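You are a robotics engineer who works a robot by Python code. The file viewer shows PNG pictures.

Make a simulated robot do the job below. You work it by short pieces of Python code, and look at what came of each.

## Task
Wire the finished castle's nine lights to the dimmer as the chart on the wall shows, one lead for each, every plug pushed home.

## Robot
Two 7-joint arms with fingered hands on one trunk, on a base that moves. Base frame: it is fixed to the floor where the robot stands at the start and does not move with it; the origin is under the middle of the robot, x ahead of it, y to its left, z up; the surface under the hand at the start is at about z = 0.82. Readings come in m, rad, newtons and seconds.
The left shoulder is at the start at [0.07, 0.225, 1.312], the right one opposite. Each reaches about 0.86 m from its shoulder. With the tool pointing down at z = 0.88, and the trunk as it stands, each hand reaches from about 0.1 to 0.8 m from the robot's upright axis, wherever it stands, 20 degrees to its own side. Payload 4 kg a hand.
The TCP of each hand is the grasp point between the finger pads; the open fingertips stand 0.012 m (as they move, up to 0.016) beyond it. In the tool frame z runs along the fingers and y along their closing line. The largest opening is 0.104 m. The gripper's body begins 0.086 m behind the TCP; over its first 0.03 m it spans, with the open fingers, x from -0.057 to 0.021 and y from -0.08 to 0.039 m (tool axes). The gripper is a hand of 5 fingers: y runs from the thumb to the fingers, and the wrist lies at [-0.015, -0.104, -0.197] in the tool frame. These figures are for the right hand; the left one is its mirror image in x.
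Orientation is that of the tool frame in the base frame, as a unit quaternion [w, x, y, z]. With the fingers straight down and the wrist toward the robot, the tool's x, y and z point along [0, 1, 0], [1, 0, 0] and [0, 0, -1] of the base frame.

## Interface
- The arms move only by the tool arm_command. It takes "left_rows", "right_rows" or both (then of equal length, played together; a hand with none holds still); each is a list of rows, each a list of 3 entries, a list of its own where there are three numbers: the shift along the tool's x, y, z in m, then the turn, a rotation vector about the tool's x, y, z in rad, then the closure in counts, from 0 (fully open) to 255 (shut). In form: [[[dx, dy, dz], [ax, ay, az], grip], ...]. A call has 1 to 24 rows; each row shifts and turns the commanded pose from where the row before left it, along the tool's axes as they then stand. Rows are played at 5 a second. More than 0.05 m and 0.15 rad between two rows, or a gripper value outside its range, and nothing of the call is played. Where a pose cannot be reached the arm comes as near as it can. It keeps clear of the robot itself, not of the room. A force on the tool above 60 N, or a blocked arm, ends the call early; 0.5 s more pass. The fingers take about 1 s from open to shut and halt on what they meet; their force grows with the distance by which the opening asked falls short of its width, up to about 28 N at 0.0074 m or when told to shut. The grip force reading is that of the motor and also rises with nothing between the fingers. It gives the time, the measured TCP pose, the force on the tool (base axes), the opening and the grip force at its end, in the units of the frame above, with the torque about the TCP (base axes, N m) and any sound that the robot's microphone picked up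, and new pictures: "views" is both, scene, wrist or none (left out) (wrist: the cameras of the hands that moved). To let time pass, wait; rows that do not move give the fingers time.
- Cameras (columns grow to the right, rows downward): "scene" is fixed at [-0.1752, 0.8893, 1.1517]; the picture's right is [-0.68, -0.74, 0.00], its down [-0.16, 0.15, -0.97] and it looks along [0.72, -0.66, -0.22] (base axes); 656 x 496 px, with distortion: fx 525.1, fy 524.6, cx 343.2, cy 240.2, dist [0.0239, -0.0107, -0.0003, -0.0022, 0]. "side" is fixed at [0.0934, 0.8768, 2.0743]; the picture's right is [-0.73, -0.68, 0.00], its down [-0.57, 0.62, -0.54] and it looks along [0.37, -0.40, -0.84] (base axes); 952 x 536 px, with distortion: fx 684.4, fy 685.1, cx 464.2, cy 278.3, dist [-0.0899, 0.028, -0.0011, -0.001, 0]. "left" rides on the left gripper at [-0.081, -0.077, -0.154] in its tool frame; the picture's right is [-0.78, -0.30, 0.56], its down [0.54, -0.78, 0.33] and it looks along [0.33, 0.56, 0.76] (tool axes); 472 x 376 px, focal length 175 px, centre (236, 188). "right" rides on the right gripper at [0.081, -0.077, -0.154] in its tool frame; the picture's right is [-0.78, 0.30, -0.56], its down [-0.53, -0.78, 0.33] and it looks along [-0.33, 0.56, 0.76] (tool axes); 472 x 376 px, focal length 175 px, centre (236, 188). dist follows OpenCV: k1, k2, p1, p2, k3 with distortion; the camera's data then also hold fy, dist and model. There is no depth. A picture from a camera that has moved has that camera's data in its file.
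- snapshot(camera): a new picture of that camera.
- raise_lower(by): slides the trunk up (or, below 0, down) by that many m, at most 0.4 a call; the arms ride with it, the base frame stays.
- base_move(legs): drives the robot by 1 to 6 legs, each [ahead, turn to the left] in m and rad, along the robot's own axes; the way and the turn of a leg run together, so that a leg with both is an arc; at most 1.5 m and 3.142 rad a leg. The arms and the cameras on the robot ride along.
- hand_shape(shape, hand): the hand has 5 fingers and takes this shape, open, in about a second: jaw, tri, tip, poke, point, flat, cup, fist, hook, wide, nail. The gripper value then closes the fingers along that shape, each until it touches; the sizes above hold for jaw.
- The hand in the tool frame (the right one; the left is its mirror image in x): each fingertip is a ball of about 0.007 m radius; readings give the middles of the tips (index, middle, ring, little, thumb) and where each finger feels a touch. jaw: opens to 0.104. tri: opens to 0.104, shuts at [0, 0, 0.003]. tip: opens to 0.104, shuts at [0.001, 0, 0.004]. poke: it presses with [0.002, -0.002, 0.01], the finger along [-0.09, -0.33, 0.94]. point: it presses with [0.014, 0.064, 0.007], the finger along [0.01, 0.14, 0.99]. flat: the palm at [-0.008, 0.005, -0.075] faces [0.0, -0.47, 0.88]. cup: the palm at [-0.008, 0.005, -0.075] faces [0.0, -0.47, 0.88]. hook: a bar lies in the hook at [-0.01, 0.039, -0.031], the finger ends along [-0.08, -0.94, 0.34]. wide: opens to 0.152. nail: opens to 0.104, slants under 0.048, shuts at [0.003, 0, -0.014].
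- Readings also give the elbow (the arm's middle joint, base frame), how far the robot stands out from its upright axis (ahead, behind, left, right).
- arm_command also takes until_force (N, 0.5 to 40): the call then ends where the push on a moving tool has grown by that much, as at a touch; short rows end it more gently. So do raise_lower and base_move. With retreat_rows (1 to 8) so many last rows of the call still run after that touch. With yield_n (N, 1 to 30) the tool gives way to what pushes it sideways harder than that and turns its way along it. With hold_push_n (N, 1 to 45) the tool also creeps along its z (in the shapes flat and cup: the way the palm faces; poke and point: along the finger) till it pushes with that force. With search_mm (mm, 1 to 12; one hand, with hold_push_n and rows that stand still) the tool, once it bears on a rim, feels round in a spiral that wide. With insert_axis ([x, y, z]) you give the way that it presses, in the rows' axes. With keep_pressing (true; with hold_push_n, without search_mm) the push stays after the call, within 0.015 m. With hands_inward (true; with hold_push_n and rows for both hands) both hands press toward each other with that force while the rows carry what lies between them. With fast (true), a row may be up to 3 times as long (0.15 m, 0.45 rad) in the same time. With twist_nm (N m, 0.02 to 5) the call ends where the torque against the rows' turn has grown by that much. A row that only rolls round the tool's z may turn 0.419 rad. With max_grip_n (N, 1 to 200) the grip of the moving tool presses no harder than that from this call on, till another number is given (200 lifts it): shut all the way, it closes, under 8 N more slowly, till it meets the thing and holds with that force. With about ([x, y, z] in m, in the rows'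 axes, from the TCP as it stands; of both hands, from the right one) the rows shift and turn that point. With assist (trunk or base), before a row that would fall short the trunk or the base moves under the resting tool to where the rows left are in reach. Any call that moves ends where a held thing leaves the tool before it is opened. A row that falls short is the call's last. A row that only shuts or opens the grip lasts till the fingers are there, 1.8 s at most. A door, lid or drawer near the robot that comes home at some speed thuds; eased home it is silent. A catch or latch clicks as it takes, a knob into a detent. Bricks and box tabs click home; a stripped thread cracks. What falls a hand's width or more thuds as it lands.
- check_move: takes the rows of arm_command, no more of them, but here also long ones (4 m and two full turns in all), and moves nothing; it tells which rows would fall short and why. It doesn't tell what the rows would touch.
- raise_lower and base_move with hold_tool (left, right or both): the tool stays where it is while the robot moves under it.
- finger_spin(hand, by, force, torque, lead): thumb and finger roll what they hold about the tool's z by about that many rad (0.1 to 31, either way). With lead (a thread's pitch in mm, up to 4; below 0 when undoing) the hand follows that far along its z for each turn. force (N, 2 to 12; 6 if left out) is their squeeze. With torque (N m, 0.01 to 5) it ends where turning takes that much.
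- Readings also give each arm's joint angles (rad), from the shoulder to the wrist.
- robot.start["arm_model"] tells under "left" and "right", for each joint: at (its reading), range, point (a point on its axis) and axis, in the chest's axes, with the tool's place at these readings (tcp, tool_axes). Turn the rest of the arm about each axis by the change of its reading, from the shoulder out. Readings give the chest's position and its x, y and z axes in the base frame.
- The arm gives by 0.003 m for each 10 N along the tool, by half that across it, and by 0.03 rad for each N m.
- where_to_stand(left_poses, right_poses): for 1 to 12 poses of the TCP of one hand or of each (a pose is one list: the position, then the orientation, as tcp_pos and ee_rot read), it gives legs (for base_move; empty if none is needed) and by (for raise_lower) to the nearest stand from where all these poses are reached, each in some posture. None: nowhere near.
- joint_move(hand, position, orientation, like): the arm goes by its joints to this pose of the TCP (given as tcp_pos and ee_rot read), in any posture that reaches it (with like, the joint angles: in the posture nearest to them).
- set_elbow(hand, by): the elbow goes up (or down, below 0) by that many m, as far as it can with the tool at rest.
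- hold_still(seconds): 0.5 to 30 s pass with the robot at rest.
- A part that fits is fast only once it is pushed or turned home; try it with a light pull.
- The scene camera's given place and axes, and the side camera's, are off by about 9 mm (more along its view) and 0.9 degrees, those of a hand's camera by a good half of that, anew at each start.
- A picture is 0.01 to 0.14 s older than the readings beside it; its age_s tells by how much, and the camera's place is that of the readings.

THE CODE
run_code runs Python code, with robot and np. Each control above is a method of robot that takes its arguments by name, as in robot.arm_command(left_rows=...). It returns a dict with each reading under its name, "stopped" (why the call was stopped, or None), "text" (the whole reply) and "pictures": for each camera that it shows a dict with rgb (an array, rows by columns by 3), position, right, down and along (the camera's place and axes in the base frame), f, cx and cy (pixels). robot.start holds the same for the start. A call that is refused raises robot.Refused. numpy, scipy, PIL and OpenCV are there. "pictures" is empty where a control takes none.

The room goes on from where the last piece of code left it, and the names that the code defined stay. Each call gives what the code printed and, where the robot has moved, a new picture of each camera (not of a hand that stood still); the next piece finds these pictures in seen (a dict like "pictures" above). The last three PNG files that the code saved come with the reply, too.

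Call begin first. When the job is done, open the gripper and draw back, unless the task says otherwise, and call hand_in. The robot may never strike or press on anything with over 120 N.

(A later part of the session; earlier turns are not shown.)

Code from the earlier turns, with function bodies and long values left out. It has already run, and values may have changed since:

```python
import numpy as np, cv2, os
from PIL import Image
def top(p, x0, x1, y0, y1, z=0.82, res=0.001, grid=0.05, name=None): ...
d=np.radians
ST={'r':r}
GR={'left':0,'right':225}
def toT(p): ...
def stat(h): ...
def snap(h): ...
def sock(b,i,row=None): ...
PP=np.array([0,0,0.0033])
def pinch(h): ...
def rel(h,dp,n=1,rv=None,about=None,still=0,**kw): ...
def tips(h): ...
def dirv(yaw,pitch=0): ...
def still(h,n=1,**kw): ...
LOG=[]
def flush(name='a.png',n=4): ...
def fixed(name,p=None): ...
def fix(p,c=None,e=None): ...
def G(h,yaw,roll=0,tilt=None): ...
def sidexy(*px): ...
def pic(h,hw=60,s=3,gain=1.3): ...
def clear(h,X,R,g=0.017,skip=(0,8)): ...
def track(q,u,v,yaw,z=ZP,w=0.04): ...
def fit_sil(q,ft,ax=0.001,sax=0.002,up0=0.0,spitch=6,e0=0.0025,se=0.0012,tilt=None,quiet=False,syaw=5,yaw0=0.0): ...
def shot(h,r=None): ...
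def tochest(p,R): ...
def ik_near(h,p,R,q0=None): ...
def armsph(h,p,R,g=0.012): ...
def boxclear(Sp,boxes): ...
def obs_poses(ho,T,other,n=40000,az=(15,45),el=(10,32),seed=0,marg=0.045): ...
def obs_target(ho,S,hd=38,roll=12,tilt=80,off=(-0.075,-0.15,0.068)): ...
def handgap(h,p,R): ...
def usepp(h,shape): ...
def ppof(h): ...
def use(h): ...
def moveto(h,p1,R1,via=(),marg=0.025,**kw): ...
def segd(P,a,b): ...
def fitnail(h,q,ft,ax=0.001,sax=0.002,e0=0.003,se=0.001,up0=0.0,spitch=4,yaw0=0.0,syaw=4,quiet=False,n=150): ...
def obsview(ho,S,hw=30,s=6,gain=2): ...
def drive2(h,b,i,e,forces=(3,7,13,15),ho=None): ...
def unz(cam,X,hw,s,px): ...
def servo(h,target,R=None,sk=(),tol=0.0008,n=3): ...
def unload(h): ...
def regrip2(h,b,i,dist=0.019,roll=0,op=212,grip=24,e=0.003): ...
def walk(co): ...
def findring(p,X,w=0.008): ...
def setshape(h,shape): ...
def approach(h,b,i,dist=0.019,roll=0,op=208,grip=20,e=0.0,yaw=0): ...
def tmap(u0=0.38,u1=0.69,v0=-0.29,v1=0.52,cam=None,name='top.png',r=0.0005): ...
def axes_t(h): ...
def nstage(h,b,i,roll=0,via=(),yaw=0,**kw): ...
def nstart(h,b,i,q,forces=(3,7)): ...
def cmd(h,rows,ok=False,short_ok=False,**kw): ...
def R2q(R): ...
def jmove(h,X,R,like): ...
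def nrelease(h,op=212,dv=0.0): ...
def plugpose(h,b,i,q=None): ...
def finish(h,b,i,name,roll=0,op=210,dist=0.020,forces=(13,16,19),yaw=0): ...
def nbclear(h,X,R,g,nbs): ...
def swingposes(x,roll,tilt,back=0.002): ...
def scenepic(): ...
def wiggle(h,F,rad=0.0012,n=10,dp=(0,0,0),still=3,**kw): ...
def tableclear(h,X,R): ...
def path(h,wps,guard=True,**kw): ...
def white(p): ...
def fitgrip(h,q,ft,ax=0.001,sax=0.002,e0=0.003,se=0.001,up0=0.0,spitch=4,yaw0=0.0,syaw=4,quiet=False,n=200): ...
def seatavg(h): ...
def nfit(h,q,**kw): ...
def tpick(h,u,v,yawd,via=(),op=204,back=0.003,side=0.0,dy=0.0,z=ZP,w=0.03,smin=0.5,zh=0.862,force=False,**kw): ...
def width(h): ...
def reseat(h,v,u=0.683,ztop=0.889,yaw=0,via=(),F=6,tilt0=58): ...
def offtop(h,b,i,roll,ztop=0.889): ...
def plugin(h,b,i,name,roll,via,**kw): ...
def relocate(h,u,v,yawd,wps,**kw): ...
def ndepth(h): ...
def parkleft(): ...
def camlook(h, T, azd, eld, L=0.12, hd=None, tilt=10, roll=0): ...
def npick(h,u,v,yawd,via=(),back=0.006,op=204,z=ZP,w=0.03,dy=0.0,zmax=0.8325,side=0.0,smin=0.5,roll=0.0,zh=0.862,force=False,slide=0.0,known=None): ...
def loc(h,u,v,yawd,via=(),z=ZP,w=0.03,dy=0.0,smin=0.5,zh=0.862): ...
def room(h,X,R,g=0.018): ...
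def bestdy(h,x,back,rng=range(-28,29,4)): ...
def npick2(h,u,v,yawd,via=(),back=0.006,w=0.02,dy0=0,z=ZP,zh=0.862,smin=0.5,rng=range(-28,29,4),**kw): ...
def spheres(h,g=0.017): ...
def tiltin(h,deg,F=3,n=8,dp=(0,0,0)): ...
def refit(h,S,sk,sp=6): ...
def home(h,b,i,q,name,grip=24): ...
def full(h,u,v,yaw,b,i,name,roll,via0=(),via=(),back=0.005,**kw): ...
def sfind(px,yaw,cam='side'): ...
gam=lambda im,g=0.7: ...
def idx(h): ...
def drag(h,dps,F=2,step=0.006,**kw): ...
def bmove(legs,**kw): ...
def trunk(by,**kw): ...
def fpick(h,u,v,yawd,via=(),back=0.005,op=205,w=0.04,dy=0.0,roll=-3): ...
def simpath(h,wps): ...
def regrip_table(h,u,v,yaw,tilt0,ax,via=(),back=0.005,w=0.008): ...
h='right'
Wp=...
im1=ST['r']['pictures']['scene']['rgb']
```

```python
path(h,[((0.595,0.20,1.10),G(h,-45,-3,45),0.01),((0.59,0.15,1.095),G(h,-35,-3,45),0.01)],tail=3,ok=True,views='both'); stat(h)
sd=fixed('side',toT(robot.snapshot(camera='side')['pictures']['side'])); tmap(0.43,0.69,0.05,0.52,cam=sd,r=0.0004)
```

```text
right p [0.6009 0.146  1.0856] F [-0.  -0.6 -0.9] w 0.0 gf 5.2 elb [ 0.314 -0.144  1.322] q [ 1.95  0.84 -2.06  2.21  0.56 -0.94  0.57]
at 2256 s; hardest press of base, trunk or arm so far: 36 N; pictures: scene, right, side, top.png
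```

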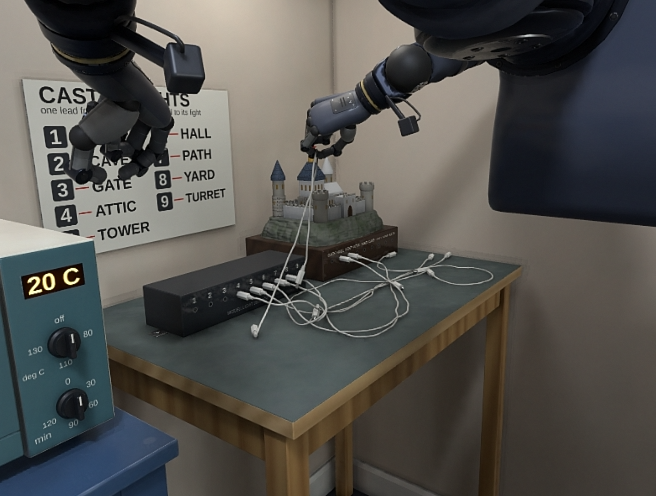

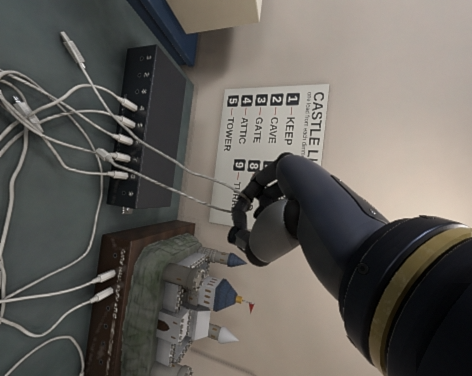

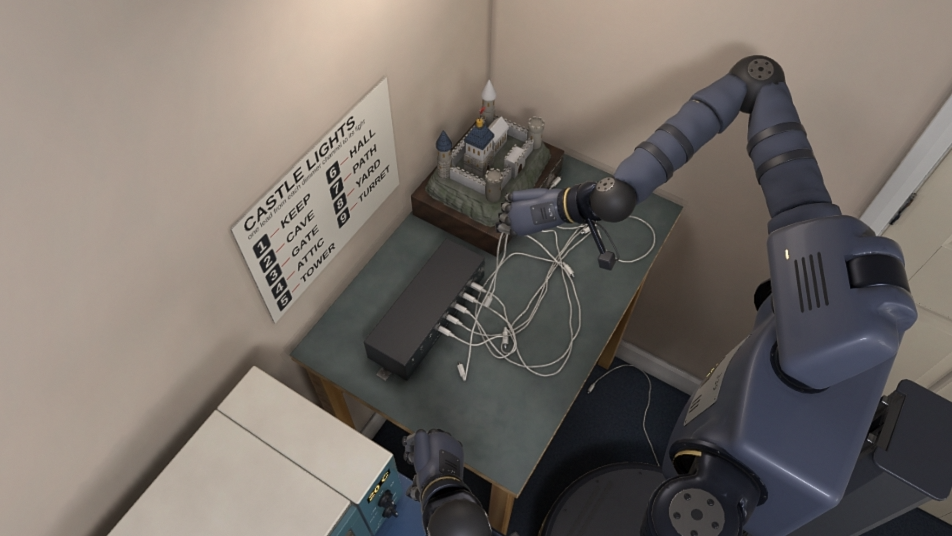

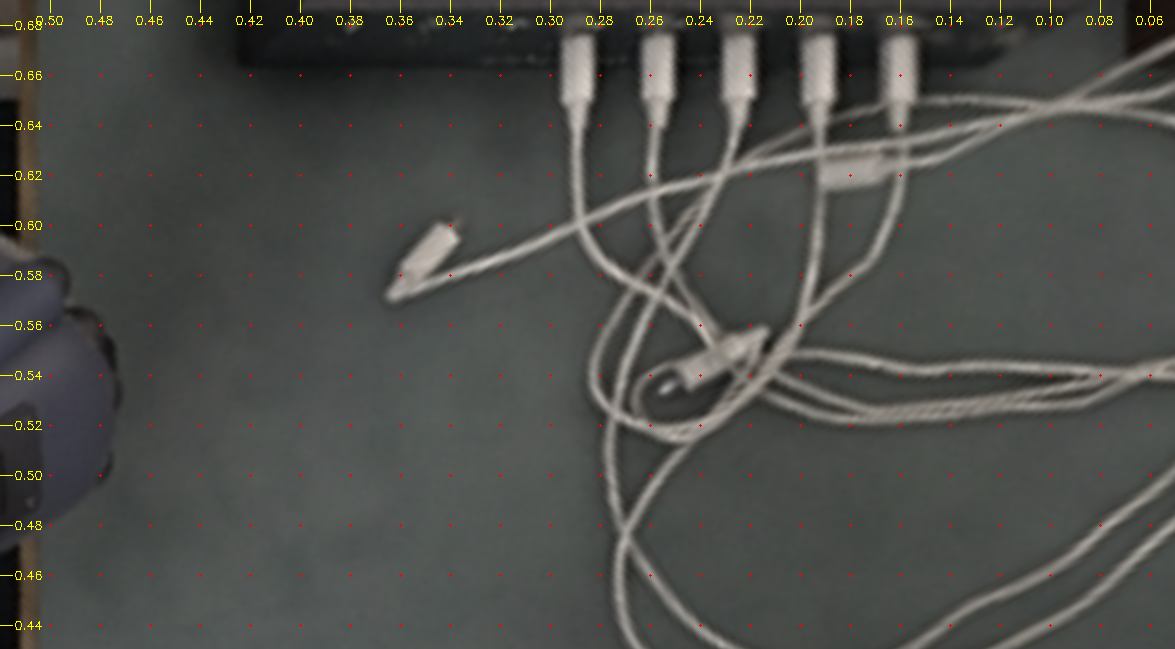

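```python
path(h,[((0.54,0.11,1.07),None,0.012),((0.47,0.08,0.99),G(h,-40,-3,42),0.012),((0.44,0.045,0.885),G(h,-45,-3,38),0.012)],tail=3,ok=True,views='both'); stat(h)
sd=fixed('side',toT(robot.snapshot(camera='side')['pictures']['side'])); tmap(0.36,0.69,0.0,0.52,cam=sd,r=0.0004)
```

```text
right p [0.4466 0.0389 0.8751] F [-0.1  0.6 -0.8] w 0.0 gf 5.3 elb [ 0.198 -0.217  1.195] q [ 1.23  1.27 -2.13  2.35 -0.31 -0.95  0.9 ]
at 2269 s; hardest press of base, trunk or arm so far: 36 N; pictures: scene, right, side, top.png
```

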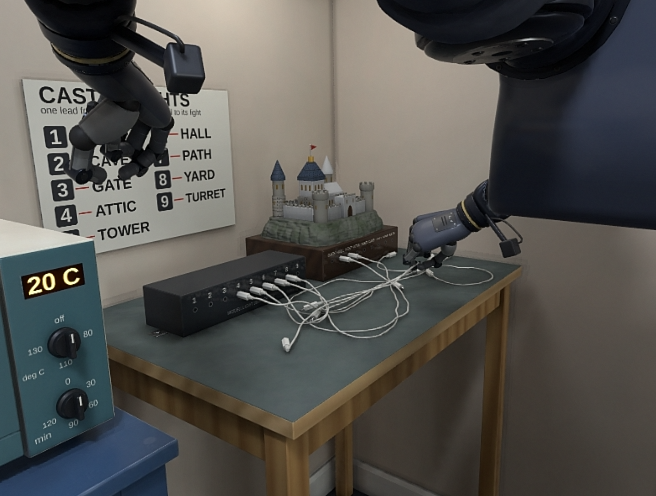

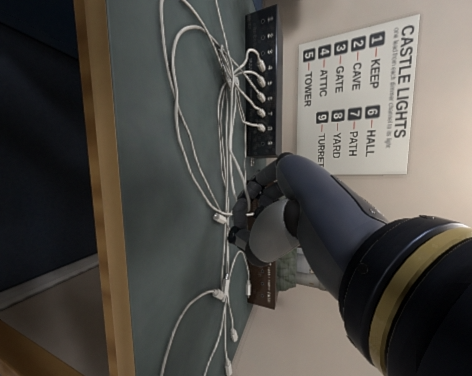

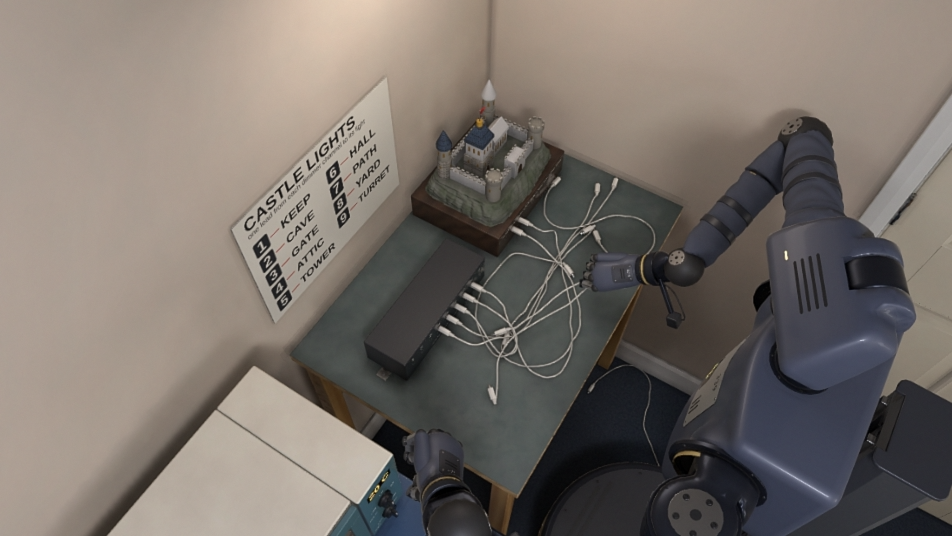

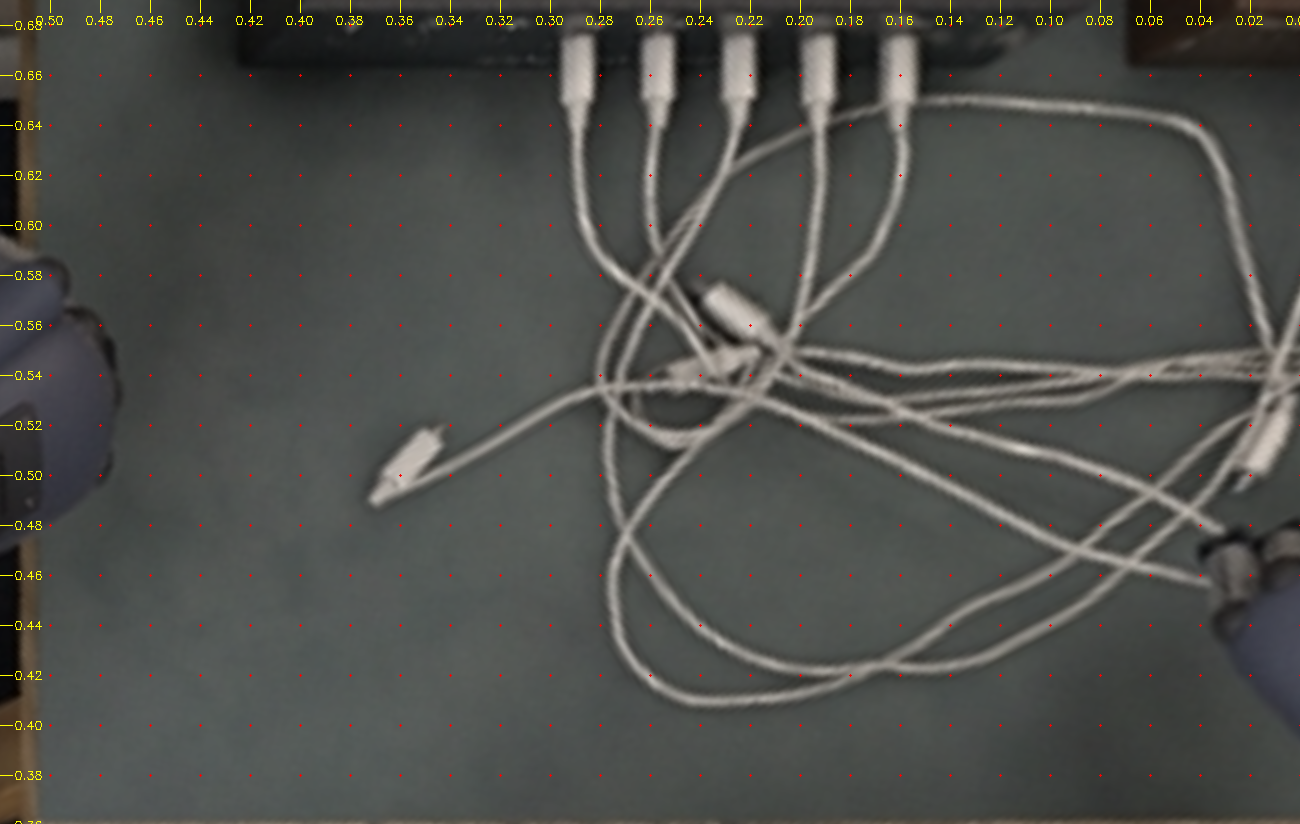

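```python
def sweep(h,p0,dps,yaw,roll=8,tilt=42,op=150,F=2.2,via=(),up=0.035,step=0.005):
    use(h); GR[h]=op; R=G(h,yaw,roll,tilt)
    path(h,list(via)+[((p0[0],p0[1]+(0.025 if h=='left' else -0.025)*np.cos(d(yaw)),0.89),R,0.03)],tail=2)
    f0=np.array(ST['r'][h+'_fingertips'][0]); T=np.array([p0[0],p0[1],0.829])-R@(f0-PP); th=T+R@(np.array(ST['r'][h+'_fingertips'][4])-PP)
    print('  thumb at',th,'room',clear(h,T,R,abs(f0[1])))
    path(h,[(T+[0,0,0.008],R,0.012)],tail=0); rel(h,(0,0,-0.014),n=5,until_force=2,ok=True); print('  index',idx(h)); tips(h)
    drag(h,dps,F=F,step=step,views='wrist'); print('  index',idx(h)); pic(h,70,3)
    path(h,[(pinch(h)+[0,0,0.012],None,0.008),(pinch(h)+[0,0,up],G(h,yaw,0,32),0.015)],tail=1,views='wrist'); return fix(shot(h))
h='left'; LOG.clear(); TILT=d(37)
q=sweep(h,(0.548,0.312),[(-0.04,0.002),(-0.045,0.012)],0,via=[((0.50,0.48,1.0),G(h,5,0,35),0.04)])
top(q,0.40,0.62,0.24,0.44,z=0.825,res=0.0003,grid=0.02,name='b.png'); flush()
```

```text
thumb at [0.5476 0.3701 0.8364] room (0.0926, 'dimmer', 7)
STOPPED left stopped in row 5 (left hand): the force on the tool changed by as much as was asked; the commanded pose now lies on the row's line, as far along as the tool got
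  index [0.548  0.3141 0.8278]
  tips [-0.0014  0.0275 -0.0145 -0.0009 -0.0289 -0.0146] w 0.0423 gf 0.0 touch [[-0.0047, 0.0255, -0.0061], None, None, None, None] F [0.4 0.4 0.9]
  index [0.4647 0.3264 0.8271]
at 2288 s; hardest press of base, trunk or arm so far: 36 N; pictures: scene, left, side, b.png, a.png
```

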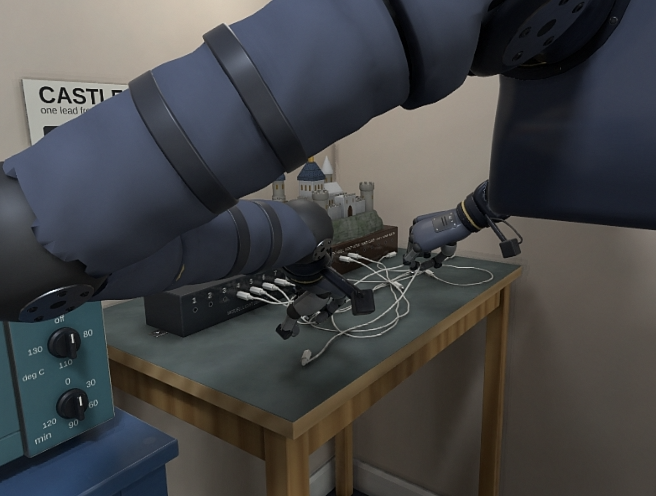

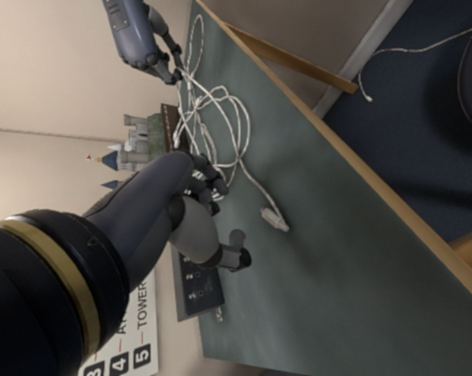

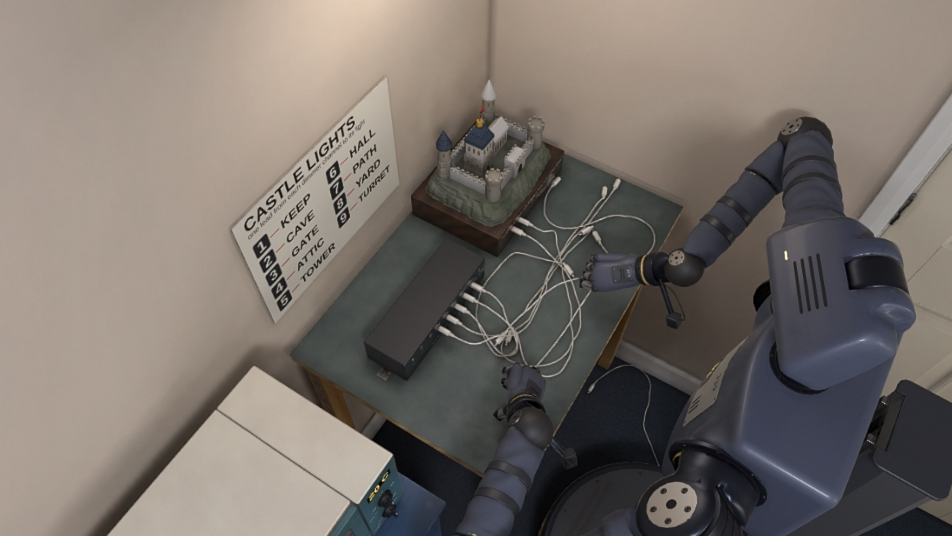

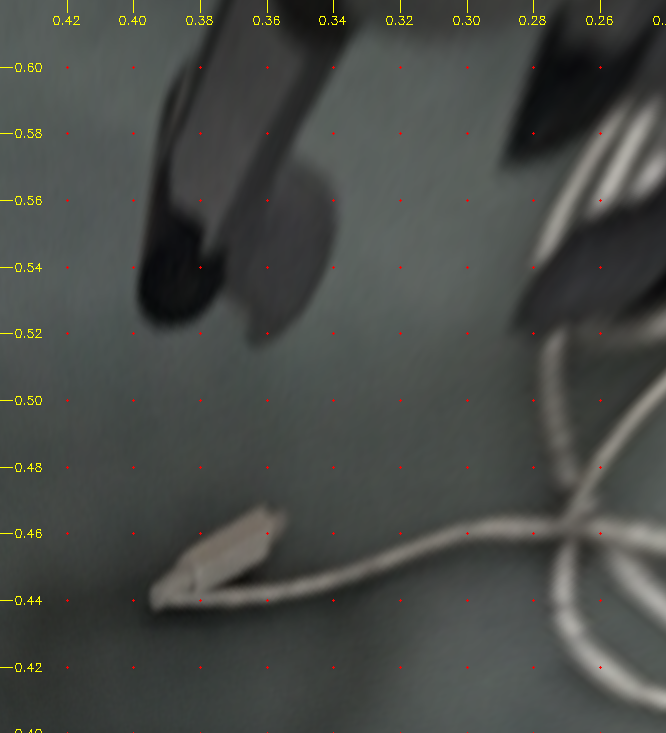

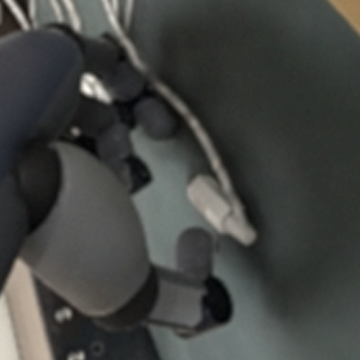

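```python
LOG.clear(); q=fix(snap(h)); x,s=track(q,0.455,0.373,d(-55),w=0.015); print(x[:2],np.degrees(x[2]),s)
T0=x[:2]-dirv(x[2])[:2]*0.022
arc=[T0+r_*dirv(x[2]+d(a_))[:2] for r_,a_ in ((0.052,-16),(0.040,-8),(0.034,15),(0.032,45),(0.032,75))]
q=sweep(h,arc[0],np.diff(arc,axis=0),0,op=150,step=0.004)
top(q,0.40,0.62,0.28,0.48,z=0.825,res=0.0003,grid=0.02,name='b.png'); flush()
```

```text
[0.475  0.3751] -56.29928888875744 0.7271529201148652
  thumb at [0.4778 0.4013 0.8384] room (0.1616, 'oven', 14)
STOPPED left stopped in row 5 (left hand): the force on the tool changed by as much as was asked; the commanded pose now lies on the row's line, as far along as the tool got
  index [0.4766 0.3475 0.8288]
  tips [-0.0008  0.0281 -0.0143 -0.0009 -0.0289 -0.0146] w 0.0425 gf 0.0 touch None F [-0.4  0.3  1. ]
  index [0.4905 0.407  0.8272]
at 2305 s; hardest press of base, trunk or arm so far: 36 N; pictures: scene, left, side, b.png, a.png
```

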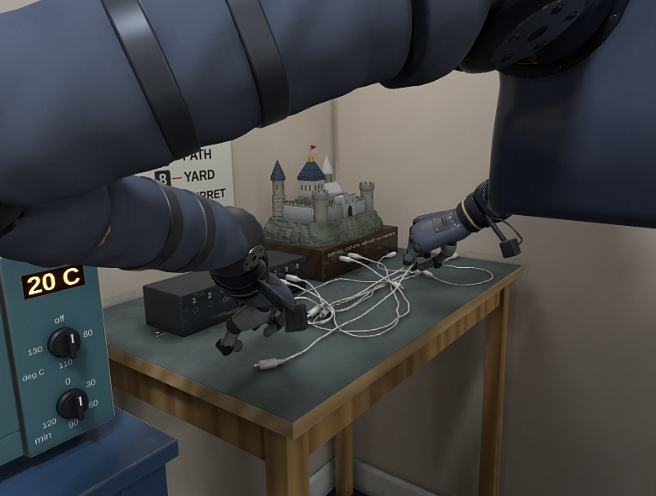

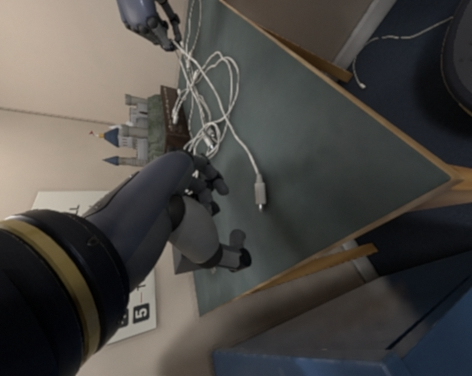

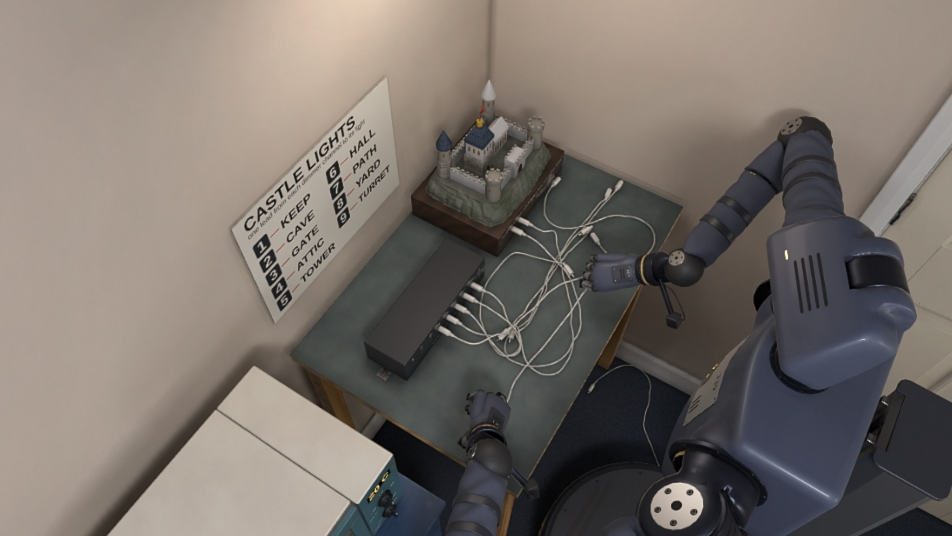

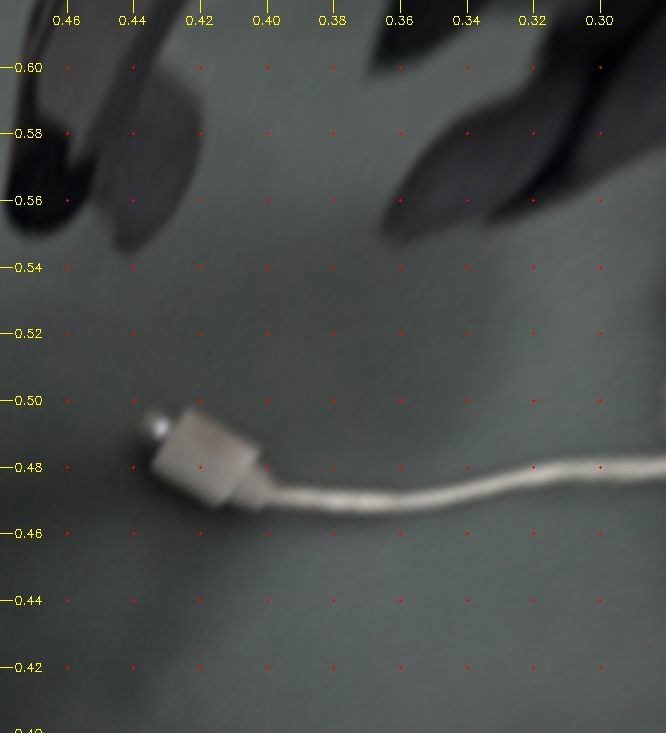

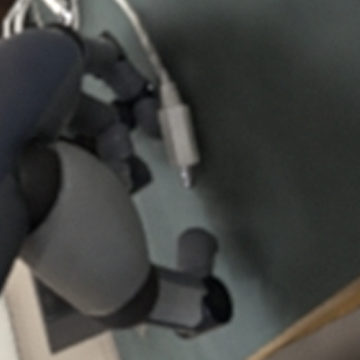

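```python
def insert(h,b,i,name,roll,via=()):
    use(h); q=nstage(h,b,i,roll=roll,via=via); ST['q']=q
    if q is None or ST['fit'][4]<12: print('STAGE?'); return False
    c=clear(h,sock(b,i)-[0.016,0,-0.001],q['tR'],0.0115); print('  clear at home',c)
    if c[0]<0.002: print('TOO STEEP'); return False
    sn,q=home(h,b,i,q,name); ST['q']=q
    if sn: nrelease(h); plugpose(h,b,i)
    return sn
LOG.clear(); h='left'; TILT=d(38)
ok=npick2(h,0.483,0.418,55,back=0.006,roll=-3,op=205,w=0.025); print(ok)
if ok and width(h)>0.005:
    path('right',[((0.47,0.085,0.88),None,0.02)],ok=True); use(h)
    print(insert(h,'D',3,'F3',-20,via=[((0.53,0.39,0.858),G(h,30,-3),0.02),((0.59,0.35,0.872),G(h,6,-14),0.02)]))
stat(h); flush(n=5)
```

```text
t 2312.1 at [0.451  0.4161] 55.4 0.77
t 2313.9 at [0.4361 0.4106] 56.0 0.68
t 2315.4 at [0.4282 0.4076] 56.6 0.72
t 2317.0 at [0.4194 0.4025] 58.5 0.75
  dy 0 room 181.9
STOPPED left stopped in row 6 (left hand): the force on the tool changed by as much as was asked; the commanded pose now lies on the row's line, as far along as the tool got
  touch [0.4179 0.3965 0.8281]
  tips [-0.0019  0.0168 -0.0138 -0.0029 -0.0181 -0.0148] w 0.021 gf 0.0 touch [None, None, None, None, [-0.0086, -0.0185, -0.0075]] F [0.1 0.3 2.4]
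  tips [-0.0039  0.0101 -0.0126 -0.0034 -0.0133 -0.0164] w 0.0077 gf 6.1 touch [[-0.0035, 0.0052, -0.009], None, None, None, [-0.003, -0.0077, -0.0114]] F [ 0.5 -0.2  3.8]
  z 0.8280 depth 0.004300000000000001
  tips [-0.0039  0.0101 -0.0126 -0.0033 -0.0125 -0.0151] w 0.0067 gf 5.4 touch [[-0.0018, 0.0039, -0.0098], None, None, None, [-0.0041, -0.0074, -0.0136]] F [ 0.2 -0.   0.4]
True
  tips [-0.0036  0.0088 -0.0125 -0.0021 -0.0126 -0.0145] w 0.0051 gf 5.9 touch [[-0.0011, 0.0043, -0.0097], None, None, None, [-0.0023, -0.0079, -0.0104]] F [1.  0.2 0.9]
rings [('D', 1)] shift mm [-0.  -1.   0.7] res 0.05
  nailfit: ax 3.4 e 2.8 yaw -0.6 noseup 5.0 score 28.1
t 2332.2 tip-sock [-9.4  1.6  0.5]
rings [('D', 1)] shift mm [-0.1 -0.9  0.2] res 0.05
  nailfit: ax 3.2 e 3.0 yaw -0.3 noseup 5.3 score 26.8
t 2334.2 tip-sock [-5.4  1.   0.4] axis [1.    0.    0.005]
  tips [-0.0036  0.0088 -0.0125 -0.0021 -0.0126 -0.0145] w 0.0052 gf 5.3 touch [[-0.0012, 0.0043, -0.0096], None, None, None, [-0.0013, -0.0076, -0.0101]] F [ 0.1 -0.4 -0.3]
  clear at home (0.0077, 'dimmer', 17)
  pre [ 0.4 -1.   0. ]
  tips [-0.005   0.0094 -0.0131 -0.0027 -0.0126 -0.0153] w 0.0054 gf 5.5 touch [[-0.0024, 0.0037, -0.0094], None, None, None, [-0.0019, -0.0081, -0.0102]] F [-2.1  1.5 -0.6]
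  mean F [-1.3335  0.5318  0.03  ]
t 2338.4 F 3 rigid [5.5 0.7 1.3] pinch [-19.1   0.4   4.5]
D 3 front face -6.4 mm yaw 0.4 pitch 0.1 score 0.66
  tips [-0.0039  0.0074 -0.0129 -0.0027 -0.0126 -0.0153] w 0.0054 gf 12.2 touch [[-0.0015, 0.0044, -0.0092], None, None, None, [-0.0009, -0.0077, -0.0091]] F [-3.9  1.5 -1.3]
  mean F [-4.9422  1.0943 -0.25  ]
t 2341.8 F 5 rigid [7.4 0.4 1.6] pinch [-17.1   0.2   4.8]
D 3 front face -4.6 mm yaw 0.8 pitch -0.5 score 0.66
  tips [-0.0039  0.0074 -0.0129 -0.0042 -0.0124 -0.0149] w 0.0049 gf 24.3 touch [[-0.0019, 0.0039, -0.0085], None, None, None, [-0.0007, -0.0076, -0.0086]] F [-5.7  1.1  1.5]
  mean F [-8.1145  1.2265  0.75  ]
t 2344.6 F 10 rigid [12.1  0.2  1.4] pinch [-12.4   0.    4.6]
D 3 front face -1.8 mm yaw -0.8 pitch 1.7 score 0.67
  >> heard snap
  tips [-0.0045  0.0079 -0.0146 -0.0046 -0.0124 -0.0161] w 0.0049 gf 24.1 touch [[-0.0032, 0.0042, -0.0085], None, None, None, [-0.0019, -0.008, -0.0076]] F [-16.4   4.    0.9]
  mean F [-13.8911   2.1658   1.58  ]
t 2347.4 F 16 rigid [16.1 -0.   2.4] pinch [-8.5 -0.1  5.6]
D 3 front face -0.5 mm yaw -0.1 pitch 0.2 score 0.71
  tips [-0.0025  0.0163 -0.013  -0.0033 -0.0173 -0.0149] w 0.0179 gf 0.0 touch None F [ 0.5 -0.8 -0.7]
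D 3 front face 0.9 mm yaw -0.1 pitch 0.1 score 0.90
True
left p [0.6345 0.3318 0.8979] F [-0.9 -0.2 -0.2] w 0.0179 gf 0.1 elb [0.394 0.728 1.16 ] q [ 1.26  0.69 -1.83  1.63  0.29 -0.02  0.39]
at 2354 s; hardest press of base, trunk or arm so far: 36 N; pictures: scene, right, left, side, a.png
```

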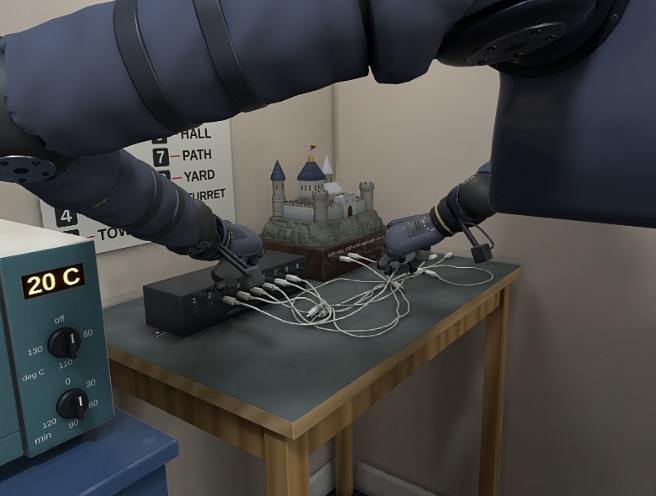

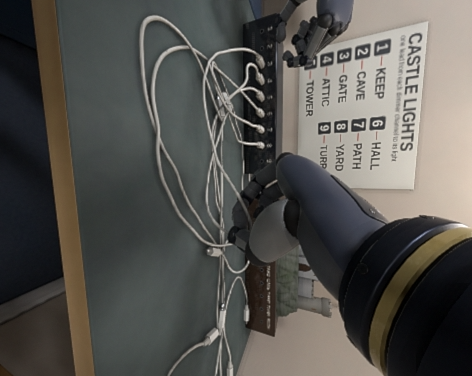

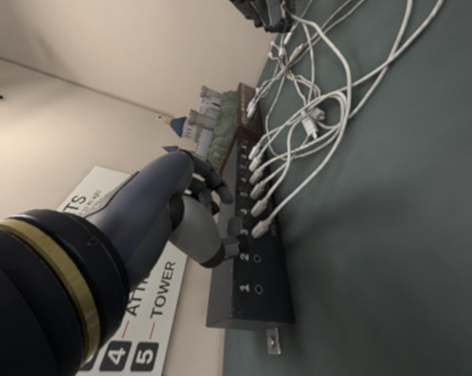

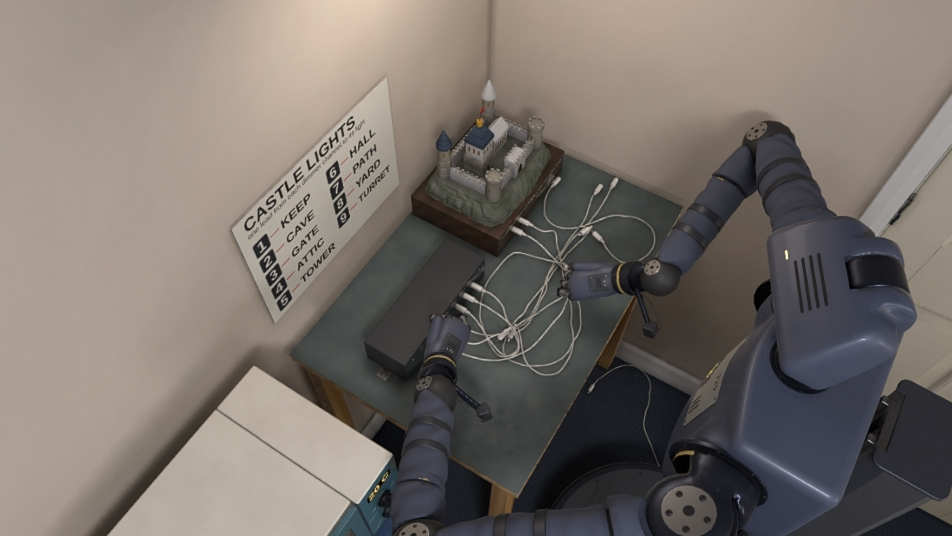

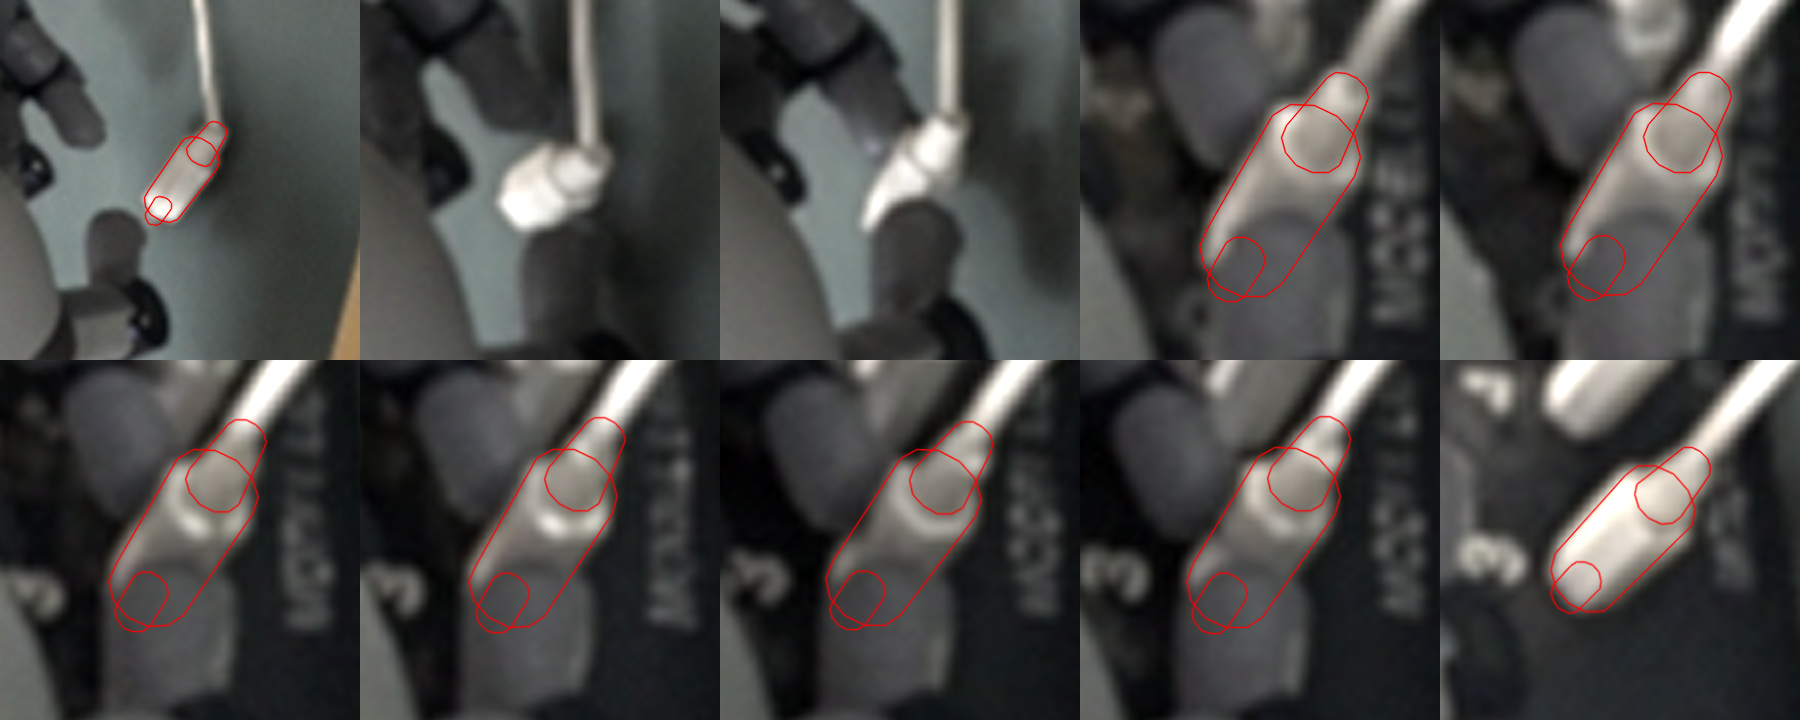

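```python
h='left'; path(h,[((0.55,0.42,0.97),G(h,5,-5,35),0.04),((0.47,0.62,1.10),G(h,15,0,35),0.04)],tail=0,short_ok=True)
h='right'; use(h)
path(h,[((0.49,0.15,0.98),G(h,-45,-3,42),0.02),((0.52,0.23,1.12),G(h,-40,-3,48),0.02),((0.54,0.40,1.125),G(h,-25,-3,50),0.015)],tail=8,ok=True,views='scene'); im1=ST['r']['pictures']['scene']['rgb']
path(h,[((0.54,0.40,1.085),None,0.01),((0.53,0.33,1.055),G(h,-35,-3,48),0.012),((0.51,0.25,0.99),G(h,-45,-3,42),0.012),((0.49,0.17,0.88),G(h,-55,-3,38),0.012)],tail=3,ok=True,views='both'); stat(h)
Image.fromarray(im1).save('a.png'); tmap(0.36,0.69,0.0,0.52,r=0.0004)
```

```text
right p [0.4972 0.1605 0.8703] F [-0.1  0.5 -0.7] w 0.0 gf 5.3 elb [ 0.351 -0.103  1.147] q [ 1.24  0.66 -2.04  2.2  -0.   -1.48  1.05]
at 2380 s; hardest press of base, trunk or arm so far: 36 N; pictures: scene, right, left, side, a.png, top.png
```

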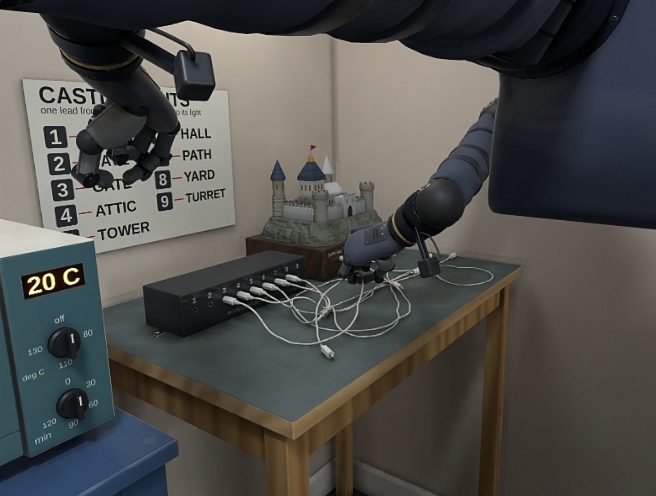

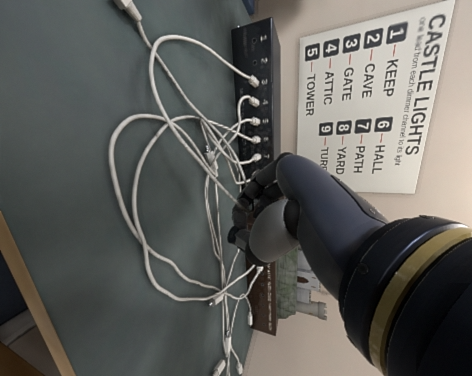

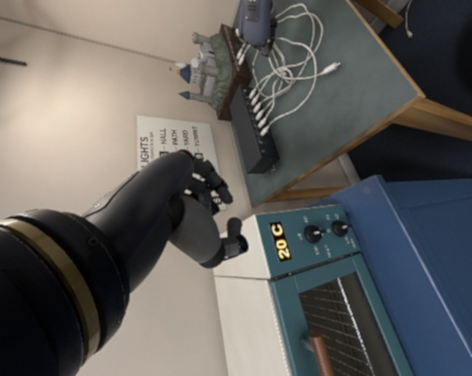

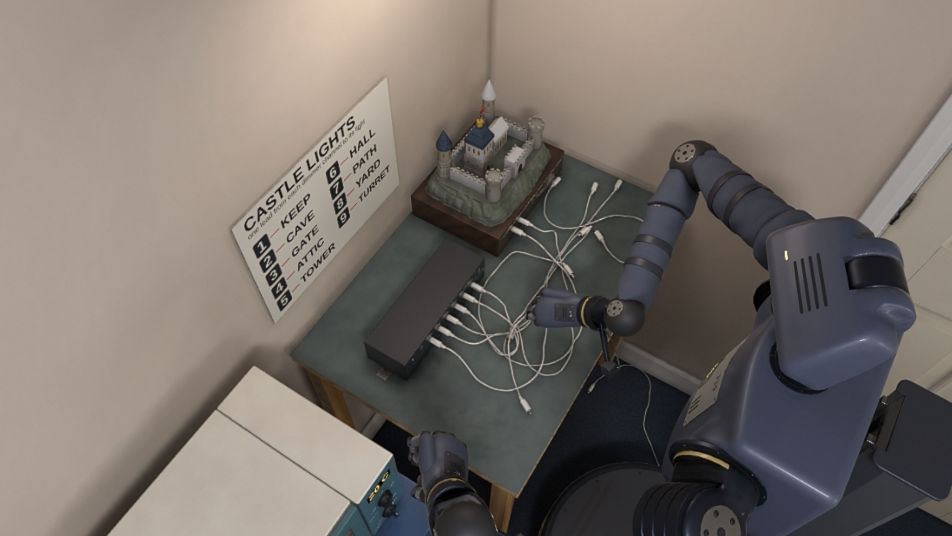

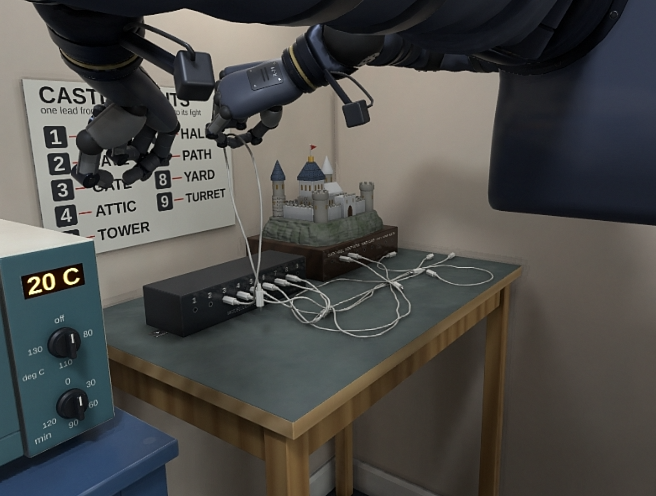

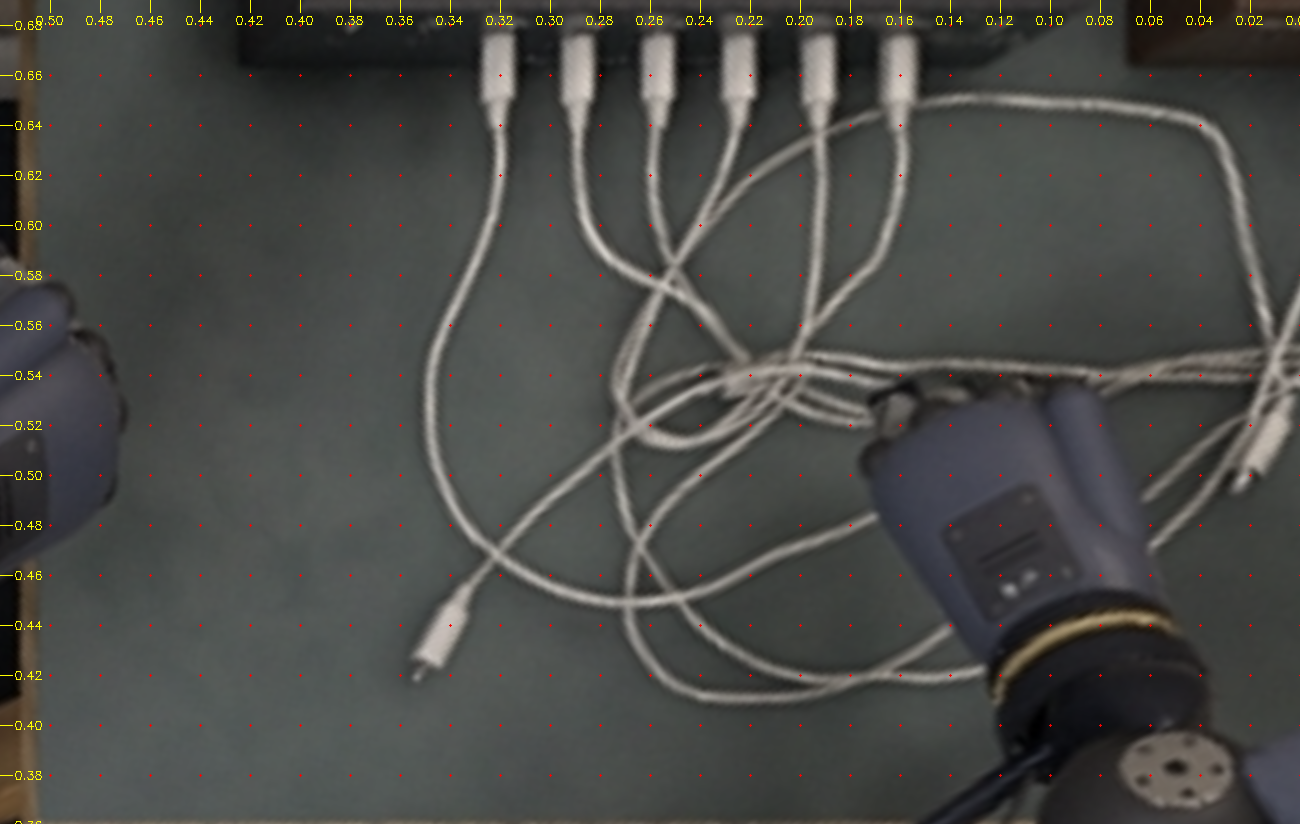

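```python
h='right'; use(h); LOG.clear()
path(h,[((0.485,0.155,0.848),None,0.012)],ok=True); GR[h]=170; still(h,4,ok=True,views='wrist'); pic(h,60,3)
path(h,[((0.485,0.155,0.885),None,0.012)],tail=1,ok=True,views='wrist'); pic(h,60,3); tips(h)
path(h,[((0.48,0.12,0.93),None,0.02)],tail=1,ok=True,views='wrist'); pic(h,60,3); flush()
```

```text
tips [ 0.003   0.0243 -0.0141  0.0012 -0.025  -0.0145] w 0.0344 gf 0.0 touch None F [ 0.   0.  -0.1]
at 2393 s; hardest press of base, trunk or arm so far: 36 N; pictures: scene, right, side, a.png
```

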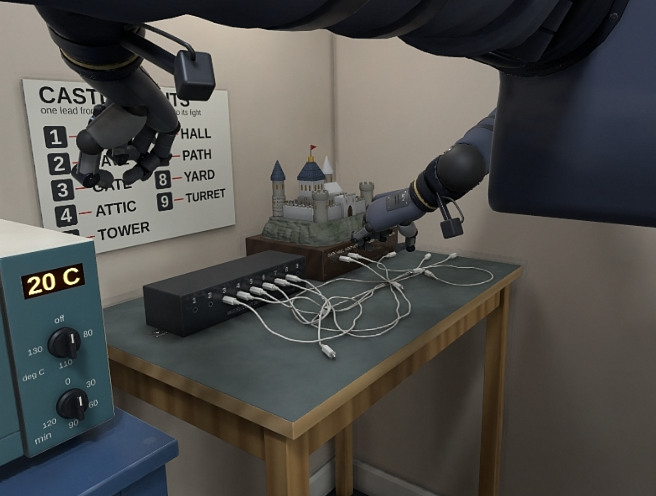

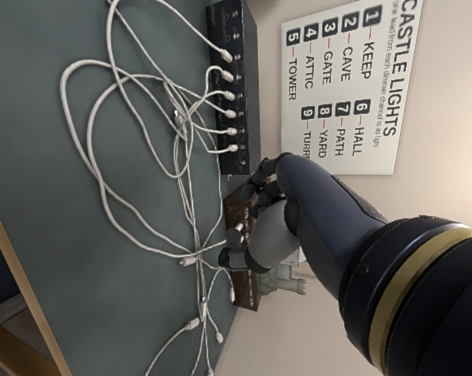

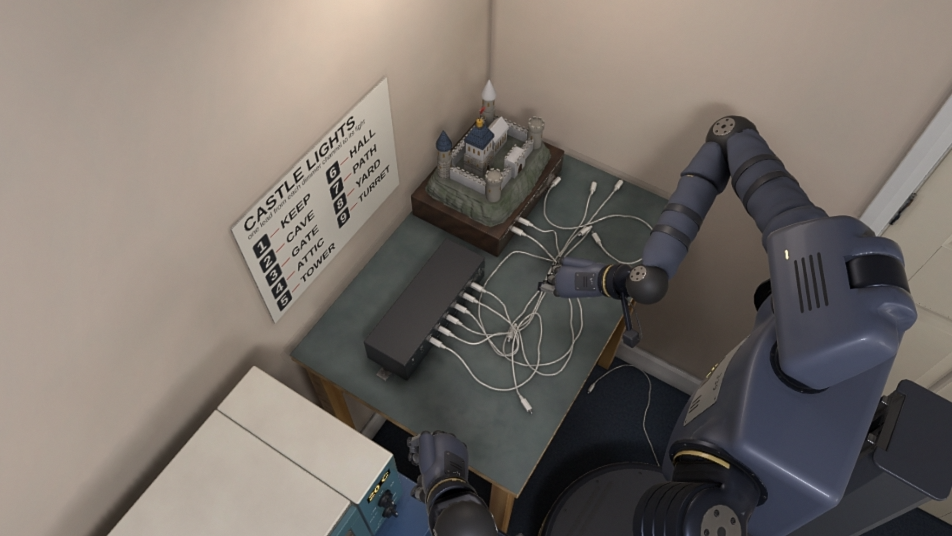

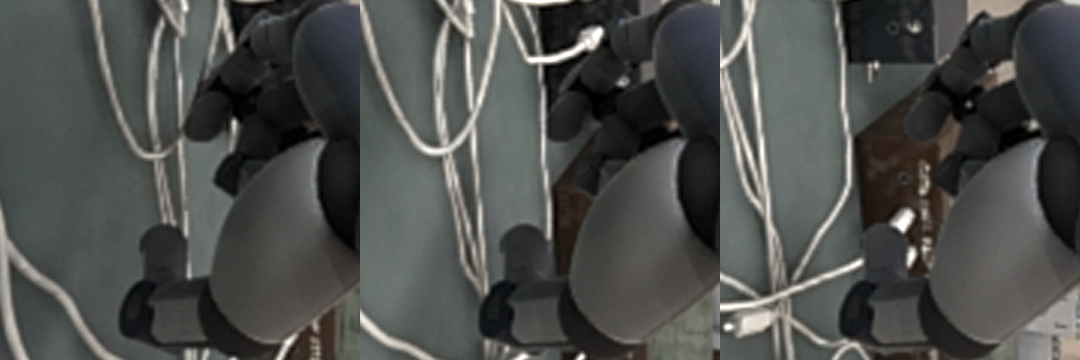

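```python
h='right'; GR[h]=205; path(h,[((0.47,-0.15,1.0),G(h,-55,0,36),0.04)],tail=0)
h='left'; TILT=d(38); LOG.clear()
ok=npick2(h,0.435,0.343,146,via=[((0.48,0.48,1.0),G(h,40,0,34),0.04),((0.46,0.38,0.92),G(h,100,0,32),0.03)],back=0.006,roll=-3,op=205,w=0.02); print(ok)
if ok and width(h)>0.005:
    print(insert(h,'C',1,'F3',-20,via=[((0.46,0.37,0.865),G(h,110,-3),0.02),((0.52,0.35,0.89),G(h,45,-3),0.02),((0.56,0.24,0.895),G(h,-10,-3),0.02),((0.58,0.10,0.885),G(h,-10,-10),0.02)]))
stat(h); flush(n=5)
```

```text
!! left hand out of reach, approached as far as the arm can: row 2 (row 2: joint 4 at its end (1 is at the shoulder); short by 0.02 m and 0.052 rad)
left p [0.482  0.5845 1.0623] F [-0.5 -0.5 -1.1] w 0.0202 gf 0.1 elb [0.149 0.881 1.236] q [ 1.98  1.64 -2.02  2.51  1.11 -0.8  -0.29]
Traceback (most recent call last):
  File "code164", line 10, in loc
    path(h,list(via)+[(X,R)],tail=1,views='wrist'); via=()
    ~~~~^^^^^^^^^^^^^^^^^^^^^^^^^^^^^^^^^^^^^^^^^^
  File "code136", line 10, in path
    return _path0(h,wps,**kw)
  File "code40", line 17, in path
    r=cmd(h,rows[i:i+24],**k2)
  File "code129", line 6, in cmd
    if not short_ok: stat(h); raise Halt('fell short')
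                              ^^^^^^^^^^^^^^^^^^^^^^^^
Halt: fell short
at 2401 s; hardest press of base, trunk or arm so far: 36 N; pictures: scene, right, left, side
```

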